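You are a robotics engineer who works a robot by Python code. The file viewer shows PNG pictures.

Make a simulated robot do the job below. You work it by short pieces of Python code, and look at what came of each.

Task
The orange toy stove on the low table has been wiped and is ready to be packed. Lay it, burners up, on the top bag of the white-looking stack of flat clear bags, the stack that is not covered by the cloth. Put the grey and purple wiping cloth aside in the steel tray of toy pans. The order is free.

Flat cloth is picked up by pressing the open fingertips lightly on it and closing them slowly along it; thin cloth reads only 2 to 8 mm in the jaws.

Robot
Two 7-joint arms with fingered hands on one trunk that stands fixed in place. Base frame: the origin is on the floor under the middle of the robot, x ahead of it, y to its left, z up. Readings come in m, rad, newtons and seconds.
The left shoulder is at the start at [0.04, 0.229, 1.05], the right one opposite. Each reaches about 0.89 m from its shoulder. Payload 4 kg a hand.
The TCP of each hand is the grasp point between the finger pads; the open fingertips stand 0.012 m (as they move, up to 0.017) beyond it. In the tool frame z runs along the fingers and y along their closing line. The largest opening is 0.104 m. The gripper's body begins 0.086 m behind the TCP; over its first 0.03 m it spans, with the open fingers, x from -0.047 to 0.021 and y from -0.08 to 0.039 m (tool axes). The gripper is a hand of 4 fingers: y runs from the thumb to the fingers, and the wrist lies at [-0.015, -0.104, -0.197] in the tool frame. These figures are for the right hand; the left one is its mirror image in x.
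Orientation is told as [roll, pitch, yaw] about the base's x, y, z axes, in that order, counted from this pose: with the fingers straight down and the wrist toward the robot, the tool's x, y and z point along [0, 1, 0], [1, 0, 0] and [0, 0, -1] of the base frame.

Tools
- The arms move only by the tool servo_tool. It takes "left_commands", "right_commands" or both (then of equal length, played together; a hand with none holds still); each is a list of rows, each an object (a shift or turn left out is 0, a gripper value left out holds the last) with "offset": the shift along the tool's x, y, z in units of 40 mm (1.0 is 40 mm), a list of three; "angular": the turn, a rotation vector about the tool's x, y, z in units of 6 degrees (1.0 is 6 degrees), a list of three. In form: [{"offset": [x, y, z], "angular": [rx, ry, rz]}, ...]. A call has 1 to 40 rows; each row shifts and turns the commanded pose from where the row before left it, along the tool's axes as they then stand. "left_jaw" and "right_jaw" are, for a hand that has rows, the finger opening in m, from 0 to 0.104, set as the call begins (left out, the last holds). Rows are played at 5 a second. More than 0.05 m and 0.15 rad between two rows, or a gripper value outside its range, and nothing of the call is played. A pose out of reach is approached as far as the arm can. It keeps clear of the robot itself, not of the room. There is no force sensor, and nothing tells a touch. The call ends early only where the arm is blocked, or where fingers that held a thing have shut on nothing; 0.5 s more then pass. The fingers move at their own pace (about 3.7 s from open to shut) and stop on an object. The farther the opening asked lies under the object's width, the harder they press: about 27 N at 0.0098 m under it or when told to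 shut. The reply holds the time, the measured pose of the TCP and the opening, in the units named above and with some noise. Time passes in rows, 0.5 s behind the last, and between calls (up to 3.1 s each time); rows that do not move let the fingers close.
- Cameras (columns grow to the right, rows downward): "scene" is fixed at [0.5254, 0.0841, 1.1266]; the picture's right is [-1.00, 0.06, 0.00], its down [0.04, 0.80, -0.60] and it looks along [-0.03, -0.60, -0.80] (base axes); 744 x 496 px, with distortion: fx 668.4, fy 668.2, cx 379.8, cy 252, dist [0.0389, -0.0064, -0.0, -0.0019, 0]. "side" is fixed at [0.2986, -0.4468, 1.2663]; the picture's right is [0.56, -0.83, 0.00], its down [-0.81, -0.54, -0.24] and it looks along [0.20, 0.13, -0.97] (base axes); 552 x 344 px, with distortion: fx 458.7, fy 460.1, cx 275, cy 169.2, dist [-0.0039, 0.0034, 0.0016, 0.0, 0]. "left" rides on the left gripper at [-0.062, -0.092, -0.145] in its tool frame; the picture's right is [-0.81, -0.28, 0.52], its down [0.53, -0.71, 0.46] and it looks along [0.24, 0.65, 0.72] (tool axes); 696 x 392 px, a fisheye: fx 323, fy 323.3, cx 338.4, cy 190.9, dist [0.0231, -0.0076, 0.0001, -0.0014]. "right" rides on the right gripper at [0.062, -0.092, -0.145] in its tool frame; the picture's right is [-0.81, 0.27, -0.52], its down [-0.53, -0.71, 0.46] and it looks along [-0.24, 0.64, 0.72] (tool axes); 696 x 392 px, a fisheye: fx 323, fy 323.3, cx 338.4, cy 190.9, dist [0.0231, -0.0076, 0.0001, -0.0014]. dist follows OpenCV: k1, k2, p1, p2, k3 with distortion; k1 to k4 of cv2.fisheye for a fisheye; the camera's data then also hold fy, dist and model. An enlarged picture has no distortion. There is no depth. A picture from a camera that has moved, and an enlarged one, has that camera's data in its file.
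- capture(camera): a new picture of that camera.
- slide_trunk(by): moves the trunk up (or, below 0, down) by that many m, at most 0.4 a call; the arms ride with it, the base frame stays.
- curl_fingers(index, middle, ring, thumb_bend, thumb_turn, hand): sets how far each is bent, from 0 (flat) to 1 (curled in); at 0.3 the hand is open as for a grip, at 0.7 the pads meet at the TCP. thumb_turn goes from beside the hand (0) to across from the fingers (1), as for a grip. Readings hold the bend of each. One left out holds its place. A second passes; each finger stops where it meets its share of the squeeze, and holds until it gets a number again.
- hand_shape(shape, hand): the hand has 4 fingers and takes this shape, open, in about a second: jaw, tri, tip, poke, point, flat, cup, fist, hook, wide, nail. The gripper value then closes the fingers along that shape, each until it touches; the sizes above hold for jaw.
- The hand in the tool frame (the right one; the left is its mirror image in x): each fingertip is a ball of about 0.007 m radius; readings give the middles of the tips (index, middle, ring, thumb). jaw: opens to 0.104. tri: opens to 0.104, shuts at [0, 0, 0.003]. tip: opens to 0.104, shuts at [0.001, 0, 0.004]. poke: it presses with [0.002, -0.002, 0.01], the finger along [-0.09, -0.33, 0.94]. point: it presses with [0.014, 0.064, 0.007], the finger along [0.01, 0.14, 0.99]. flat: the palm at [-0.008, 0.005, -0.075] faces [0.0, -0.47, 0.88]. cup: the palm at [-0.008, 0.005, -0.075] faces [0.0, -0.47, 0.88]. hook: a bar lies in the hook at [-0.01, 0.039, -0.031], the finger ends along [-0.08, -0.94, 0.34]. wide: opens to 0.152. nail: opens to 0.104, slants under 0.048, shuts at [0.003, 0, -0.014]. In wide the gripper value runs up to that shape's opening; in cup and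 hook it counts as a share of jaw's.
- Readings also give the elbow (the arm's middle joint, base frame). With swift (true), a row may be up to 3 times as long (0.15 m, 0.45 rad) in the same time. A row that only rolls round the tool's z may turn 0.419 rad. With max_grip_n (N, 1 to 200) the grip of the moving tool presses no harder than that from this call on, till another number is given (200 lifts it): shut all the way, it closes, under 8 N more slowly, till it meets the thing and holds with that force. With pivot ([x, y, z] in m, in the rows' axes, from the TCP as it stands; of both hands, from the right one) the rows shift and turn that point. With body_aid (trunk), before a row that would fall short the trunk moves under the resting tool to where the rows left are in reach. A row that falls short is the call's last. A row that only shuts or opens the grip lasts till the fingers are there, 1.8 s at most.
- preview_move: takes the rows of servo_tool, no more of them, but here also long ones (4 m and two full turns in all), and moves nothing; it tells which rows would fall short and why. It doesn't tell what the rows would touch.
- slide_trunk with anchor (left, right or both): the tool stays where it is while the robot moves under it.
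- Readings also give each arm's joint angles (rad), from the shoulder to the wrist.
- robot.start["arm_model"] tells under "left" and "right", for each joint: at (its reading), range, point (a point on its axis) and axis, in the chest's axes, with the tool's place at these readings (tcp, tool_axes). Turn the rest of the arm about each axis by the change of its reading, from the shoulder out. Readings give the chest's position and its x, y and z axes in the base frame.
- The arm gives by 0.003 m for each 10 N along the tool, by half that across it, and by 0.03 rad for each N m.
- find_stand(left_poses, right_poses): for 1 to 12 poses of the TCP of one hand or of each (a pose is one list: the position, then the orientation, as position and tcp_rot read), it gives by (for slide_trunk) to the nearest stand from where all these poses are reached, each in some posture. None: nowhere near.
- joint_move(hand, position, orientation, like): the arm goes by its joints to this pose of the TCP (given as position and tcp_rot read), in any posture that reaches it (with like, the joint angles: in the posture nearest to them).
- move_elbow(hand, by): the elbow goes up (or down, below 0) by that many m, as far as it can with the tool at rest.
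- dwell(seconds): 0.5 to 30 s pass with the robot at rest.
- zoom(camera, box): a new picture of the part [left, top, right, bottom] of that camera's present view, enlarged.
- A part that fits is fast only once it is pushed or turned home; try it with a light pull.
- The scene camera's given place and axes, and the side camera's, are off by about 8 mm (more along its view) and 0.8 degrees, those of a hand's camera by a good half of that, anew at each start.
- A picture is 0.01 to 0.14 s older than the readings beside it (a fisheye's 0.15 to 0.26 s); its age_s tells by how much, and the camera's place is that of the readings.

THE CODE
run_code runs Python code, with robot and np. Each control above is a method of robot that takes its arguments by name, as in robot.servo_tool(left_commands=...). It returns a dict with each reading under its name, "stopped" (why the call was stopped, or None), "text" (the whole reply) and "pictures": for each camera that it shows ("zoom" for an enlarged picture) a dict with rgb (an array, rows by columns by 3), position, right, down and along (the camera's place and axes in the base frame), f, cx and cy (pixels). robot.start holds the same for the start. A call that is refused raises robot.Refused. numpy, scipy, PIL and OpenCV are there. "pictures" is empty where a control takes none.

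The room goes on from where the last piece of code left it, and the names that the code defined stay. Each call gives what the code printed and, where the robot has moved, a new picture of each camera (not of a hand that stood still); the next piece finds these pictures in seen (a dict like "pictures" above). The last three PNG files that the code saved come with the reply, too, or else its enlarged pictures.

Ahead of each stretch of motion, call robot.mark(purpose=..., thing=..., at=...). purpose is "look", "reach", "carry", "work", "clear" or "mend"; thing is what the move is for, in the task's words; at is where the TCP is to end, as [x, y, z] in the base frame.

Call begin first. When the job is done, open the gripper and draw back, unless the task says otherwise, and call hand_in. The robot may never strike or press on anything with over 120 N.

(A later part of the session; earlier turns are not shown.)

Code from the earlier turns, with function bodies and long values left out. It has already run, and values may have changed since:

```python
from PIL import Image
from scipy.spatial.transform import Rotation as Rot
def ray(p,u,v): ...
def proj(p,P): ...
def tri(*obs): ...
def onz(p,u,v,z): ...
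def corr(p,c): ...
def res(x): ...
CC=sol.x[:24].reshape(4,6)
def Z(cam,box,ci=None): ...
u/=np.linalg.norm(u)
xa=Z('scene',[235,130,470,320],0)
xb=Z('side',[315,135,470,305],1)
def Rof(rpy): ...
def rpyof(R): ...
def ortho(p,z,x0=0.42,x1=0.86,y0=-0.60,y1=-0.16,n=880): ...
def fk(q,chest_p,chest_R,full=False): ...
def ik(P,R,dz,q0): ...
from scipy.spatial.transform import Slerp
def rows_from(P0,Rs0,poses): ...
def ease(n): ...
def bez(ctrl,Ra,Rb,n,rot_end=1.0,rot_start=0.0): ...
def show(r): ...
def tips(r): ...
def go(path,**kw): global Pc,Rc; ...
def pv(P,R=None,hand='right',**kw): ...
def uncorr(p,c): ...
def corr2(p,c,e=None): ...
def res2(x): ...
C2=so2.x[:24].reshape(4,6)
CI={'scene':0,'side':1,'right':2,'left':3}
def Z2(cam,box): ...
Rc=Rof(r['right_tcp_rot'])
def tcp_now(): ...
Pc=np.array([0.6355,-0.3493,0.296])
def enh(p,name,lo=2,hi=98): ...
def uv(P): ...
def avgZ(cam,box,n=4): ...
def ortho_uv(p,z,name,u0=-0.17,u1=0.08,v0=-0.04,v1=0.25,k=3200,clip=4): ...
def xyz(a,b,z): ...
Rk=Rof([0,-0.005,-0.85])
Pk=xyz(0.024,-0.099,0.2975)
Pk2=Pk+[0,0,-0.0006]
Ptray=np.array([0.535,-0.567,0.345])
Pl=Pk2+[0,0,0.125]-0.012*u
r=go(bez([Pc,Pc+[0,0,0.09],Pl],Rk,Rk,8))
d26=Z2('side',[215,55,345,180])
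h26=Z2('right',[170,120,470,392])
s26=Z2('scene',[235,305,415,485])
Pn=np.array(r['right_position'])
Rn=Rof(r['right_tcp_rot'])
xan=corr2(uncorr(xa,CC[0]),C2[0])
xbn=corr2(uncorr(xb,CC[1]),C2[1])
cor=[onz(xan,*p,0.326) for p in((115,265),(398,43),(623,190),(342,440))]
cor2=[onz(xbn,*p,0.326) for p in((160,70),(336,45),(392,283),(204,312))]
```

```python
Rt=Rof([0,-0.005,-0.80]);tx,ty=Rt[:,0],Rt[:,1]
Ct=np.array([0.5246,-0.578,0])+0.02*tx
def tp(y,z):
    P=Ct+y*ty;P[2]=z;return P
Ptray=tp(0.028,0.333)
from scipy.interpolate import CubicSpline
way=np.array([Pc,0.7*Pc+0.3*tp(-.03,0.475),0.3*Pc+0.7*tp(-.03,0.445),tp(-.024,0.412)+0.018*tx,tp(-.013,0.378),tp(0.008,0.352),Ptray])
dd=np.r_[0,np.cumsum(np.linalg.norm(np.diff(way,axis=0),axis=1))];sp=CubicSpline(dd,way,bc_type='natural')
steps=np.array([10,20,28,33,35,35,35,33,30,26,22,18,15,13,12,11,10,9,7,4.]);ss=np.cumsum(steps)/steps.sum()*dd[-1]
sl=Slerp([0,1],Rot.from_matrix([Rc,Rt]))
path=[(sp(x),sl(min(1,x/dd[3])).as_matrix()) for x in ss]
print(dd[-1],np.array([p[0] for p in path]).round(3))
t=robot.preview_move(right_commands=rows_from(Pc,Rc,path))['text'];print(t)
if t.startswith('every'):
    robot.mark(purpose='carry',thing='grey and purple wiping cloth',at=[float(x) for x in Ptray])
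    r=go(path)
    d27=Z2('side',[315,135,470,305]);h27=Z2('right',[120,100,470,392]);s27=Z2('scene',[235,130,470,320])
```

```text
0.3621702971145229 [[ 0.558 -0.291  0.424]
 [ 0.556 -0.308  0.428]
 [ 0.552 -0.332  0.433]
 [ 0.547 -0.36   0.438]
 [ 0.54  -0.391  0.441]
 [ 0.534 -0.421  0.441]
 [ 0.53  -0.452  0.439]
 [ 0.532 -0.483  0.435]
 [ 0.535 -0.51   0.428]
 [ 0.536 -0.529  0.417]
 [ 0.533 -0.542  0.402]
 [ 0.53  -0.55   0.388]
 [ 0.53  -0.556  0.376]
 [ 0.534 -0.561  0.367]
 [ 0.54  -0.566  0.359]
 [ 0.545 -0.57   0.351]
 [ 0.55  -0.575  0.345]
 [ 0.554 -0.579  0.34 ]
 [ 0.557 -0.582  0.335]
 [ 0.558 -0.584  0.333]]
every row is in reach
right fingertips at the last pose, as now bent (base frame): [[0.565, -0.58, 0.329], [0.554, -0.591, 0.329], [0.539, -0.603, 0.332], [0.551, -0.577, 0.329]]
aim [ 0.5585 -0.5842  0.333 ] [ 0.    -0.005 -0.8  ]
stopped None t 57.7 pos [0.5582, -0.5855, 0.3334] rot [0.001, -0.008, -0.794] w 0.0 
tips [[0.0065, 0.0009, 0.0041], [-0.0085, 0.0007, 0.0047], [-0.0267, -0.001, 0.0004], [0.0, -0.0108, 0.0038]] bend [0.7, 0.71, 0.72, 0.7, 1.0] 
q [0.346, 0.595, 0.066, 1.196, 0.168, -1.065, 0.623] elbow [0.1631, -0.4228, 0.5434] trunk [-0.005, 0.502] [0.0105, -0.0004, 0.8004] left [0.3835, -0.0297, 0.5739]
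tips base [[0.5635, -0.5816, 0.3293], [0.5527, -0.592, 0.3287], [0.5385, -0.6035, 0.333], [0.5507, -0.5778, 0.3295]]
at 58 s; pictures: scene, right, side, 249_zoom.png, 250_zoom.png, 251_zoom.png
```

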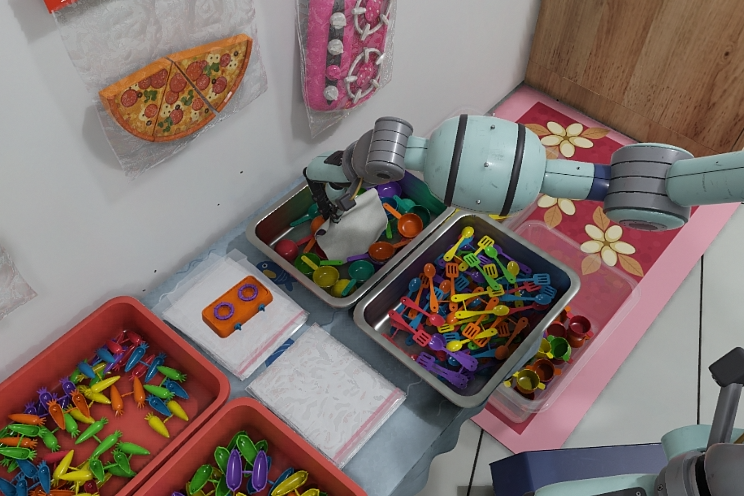

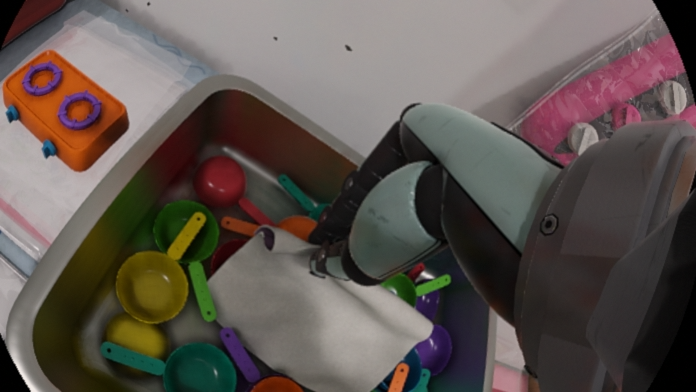

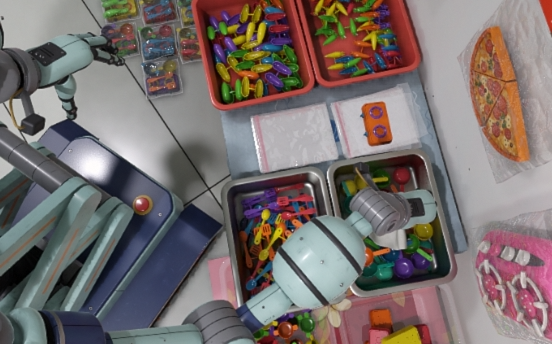

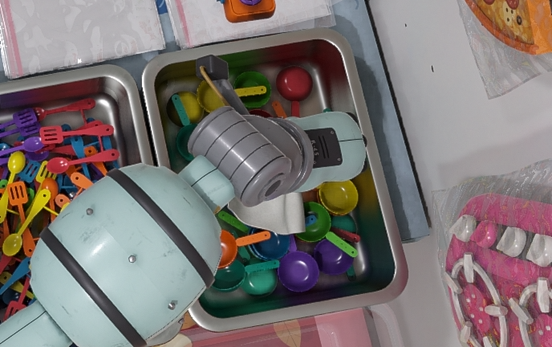

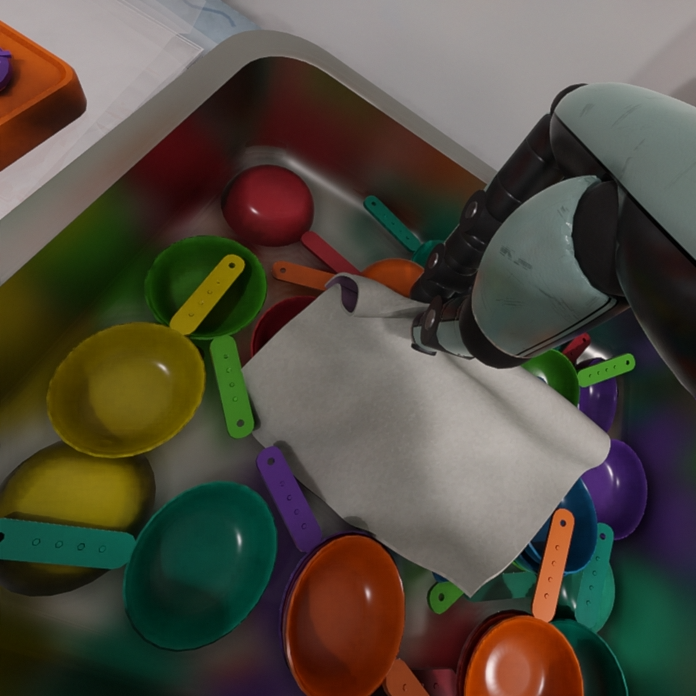

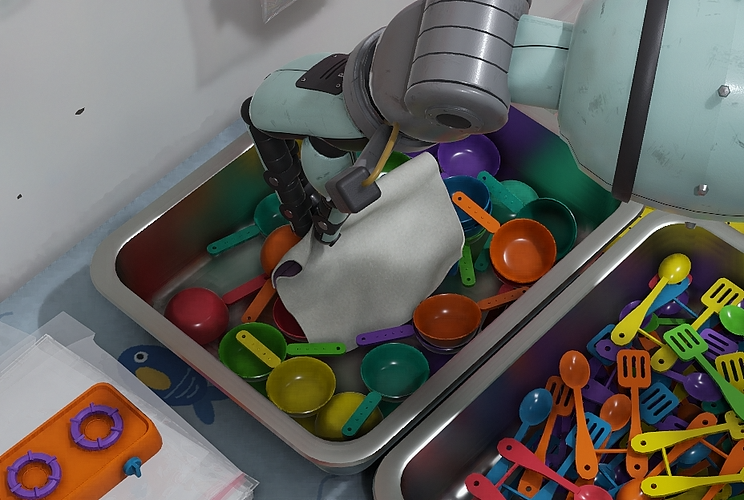

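```python
Pend=Ptray-0.07*ty+[0,0,0.125]
path=[(Pc+[0,0,0.0003*i],Rt) for i in range(1,10)]
path+=bez([path[-1][0],Pc+[0,0,0.09],Pend],Rt,Rt,9)
t=robot.preview_move(right_commands=rows_from(Pc,Rc,path))['text'];print(t)
if t.startswith('every'):
    robot.mark(purpose='clear',thing='grey and purple wiping cloth',at=[float(x) for x in Pend])
    r=go(path,right_jaw=0.075)
    h28=Z2('right',[120,140,470,392]);s28=Z2('scene',[235,130,470,320]);s29=Z2('scene',[145,230,425,490])
```

```text
every row is in reach
right fingertips at the last pose, as now bent (base frame): [[0.516, -0.53, 0.454], [0.505, -0.541, 0.454], [0.49, -0.553, 0.457], [0.502, -0.527, 0.454]]
aim [ 0.5097 -0.5339  0.4577] [ 0.    -0.005 -0.8  ]
stopped None t 63.6 pos [0.5095, -0.5338, 0.4572] rot [0.0, -0.011, -0.798] w 0.0751 
tips [[0.0063, 0.0443, 0.004], [-0.0113, 0.0448, 0.004], [-0.0276, 0.0451, 0.0], [0.0003, -0.0465, 0.0029]] bend [0.41, 0.41, 0.41, 0.41, 0.99] 
q [0.195, 0.674, 0.162, 1.763, 0.237, -1.513, 0.705] elbow [0.1212, -0.4479, 0.5438] trunk [-0.005, 0.502] [0.0105, -0.0004, 0.8008] left [0.3835, -0.0297, 0.5739]
tips base [[0.545, -0.5611, 0.4537], [0.5327, -0.5738, 0.4537], [0.5212, -0.5854, 0.4577], [0.4773, -0.5003, 0.4538]]
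at 64 s; pictures: scene, right, side, 255_zoom.png, 256_zoom.png, 257_zoom.png
```

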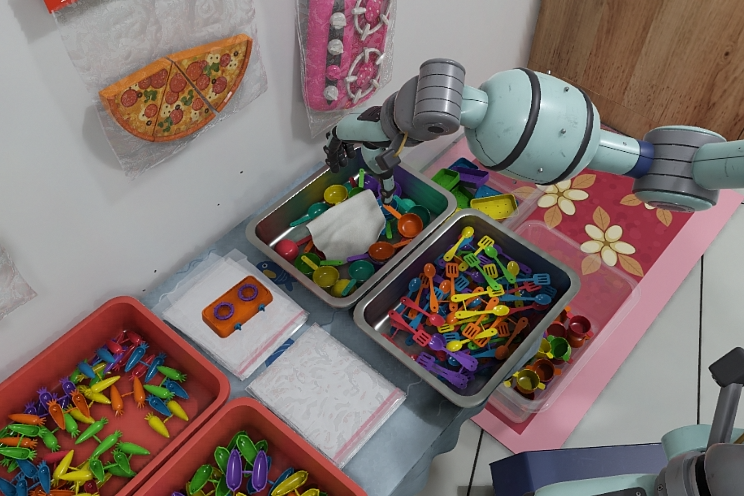

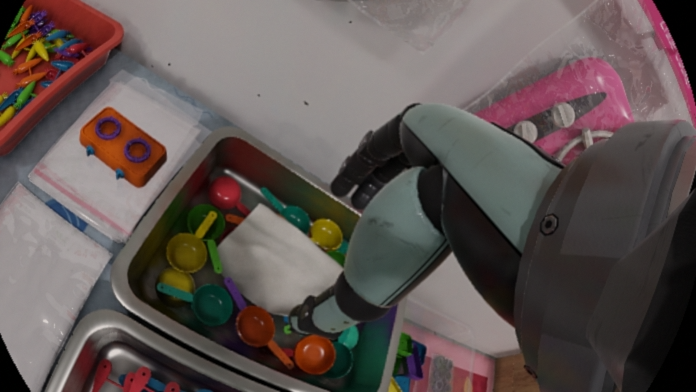

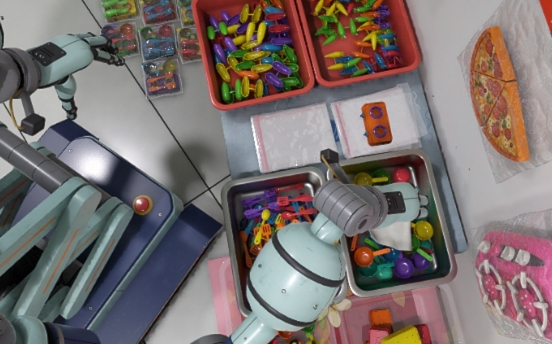

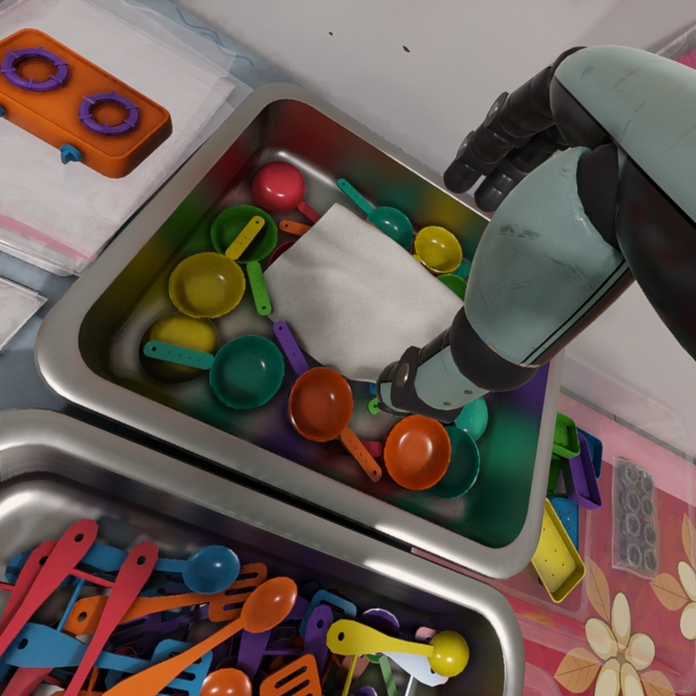

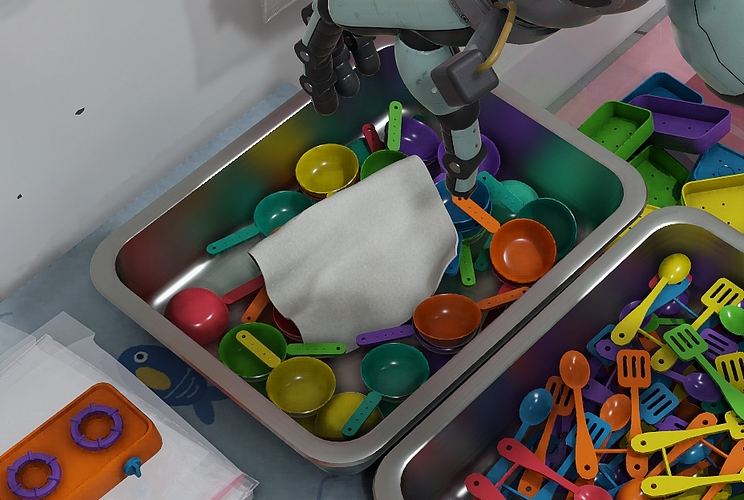

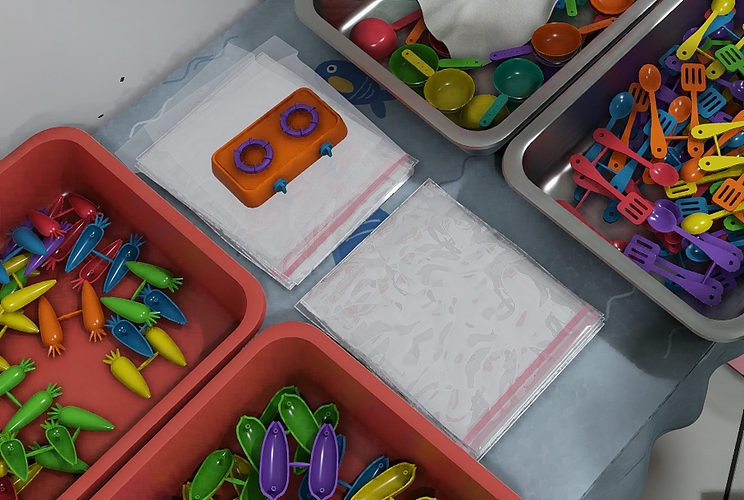

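```python
a=robot.start['pictures']['scene']['rgb'].astype(float);b=robot.capture(camera='scene')['pictures']['scene']['rgb'].astype(float)
b*=np.median(a/(b+1),axis=(0,1))
Image.fromarray(np.clip(np.abs(a-b)*3,0,255).astype(np.uint8)).resize((1488,992)).save('a.png')
d29=Z2('side',[315,70,440,165])
for q in((253,155),(299,119)):print(uv(onz(s29,*q,0.311)))
print(uv(tri((s29,253,155),(h28,35,68))[0]),uv(tri((s29,299,119),(h28,109,113))[0]))
enh(d29,'b.png')
```

```text
[-0.0145  0.1138  0.311 ]
[-0.0576  0.1051  0.311 ]
[-0.0148  0.1143  0.3106] [-0.0578  0.1055  0.3105]
at 64 s; pictures: a.png, b.png
```

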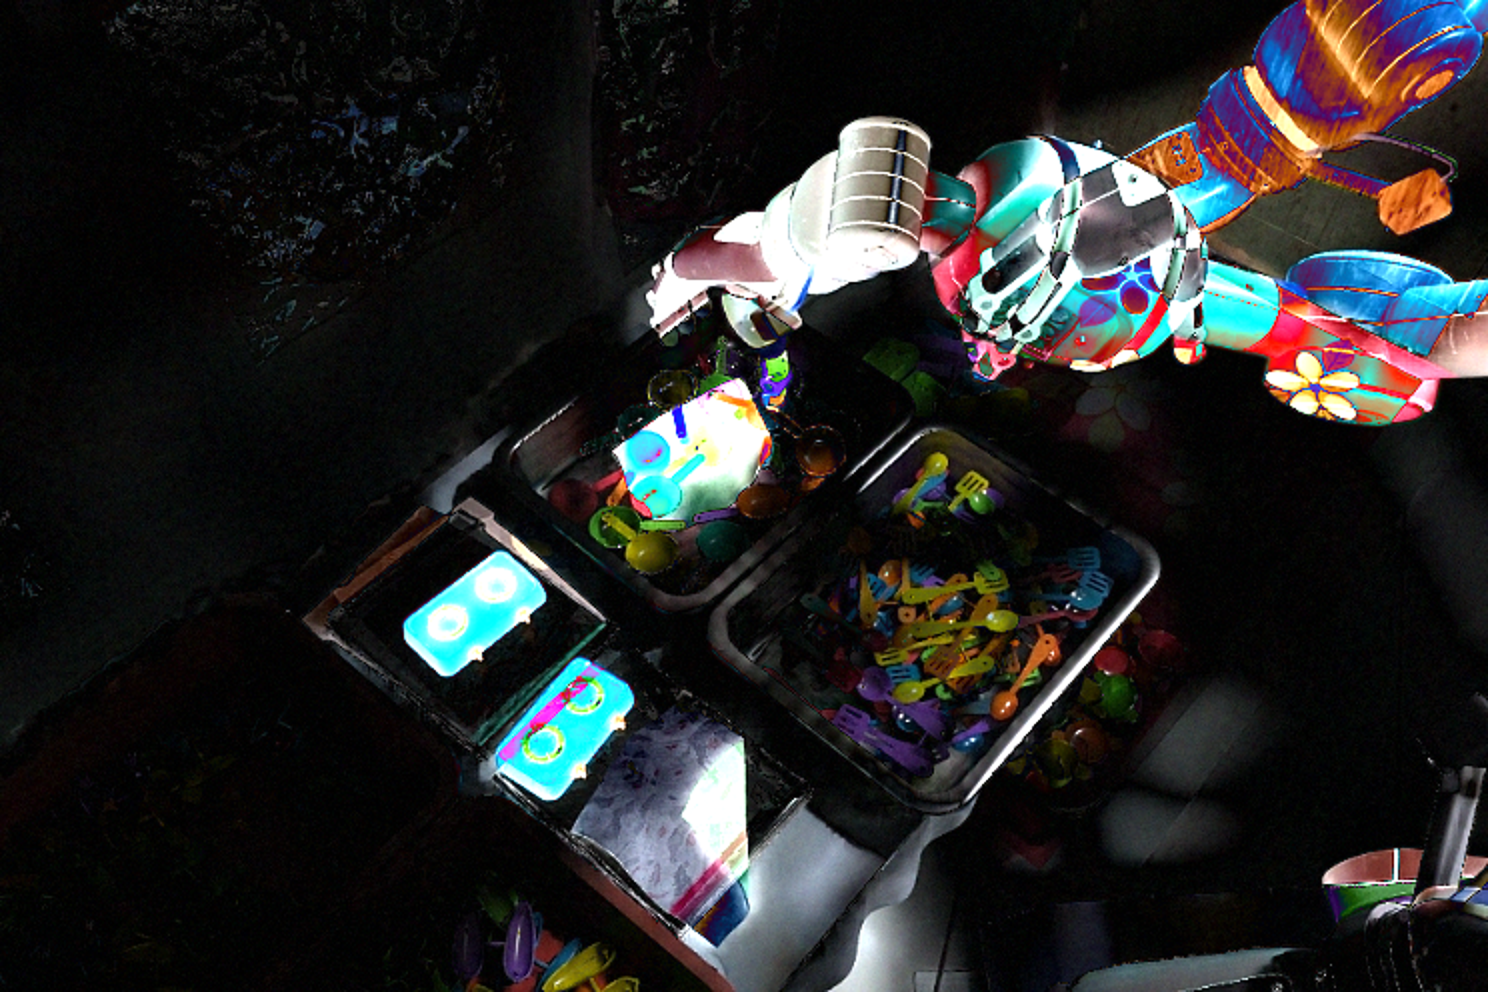

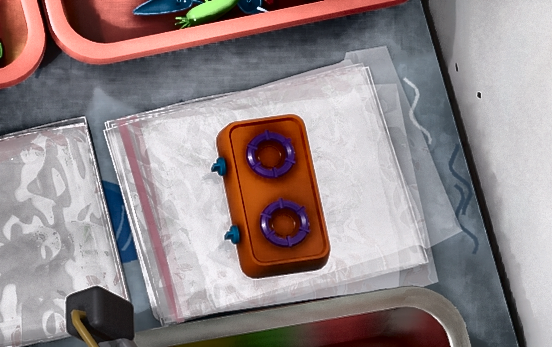

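Request:
hand_in()

```text
Handed in.
```

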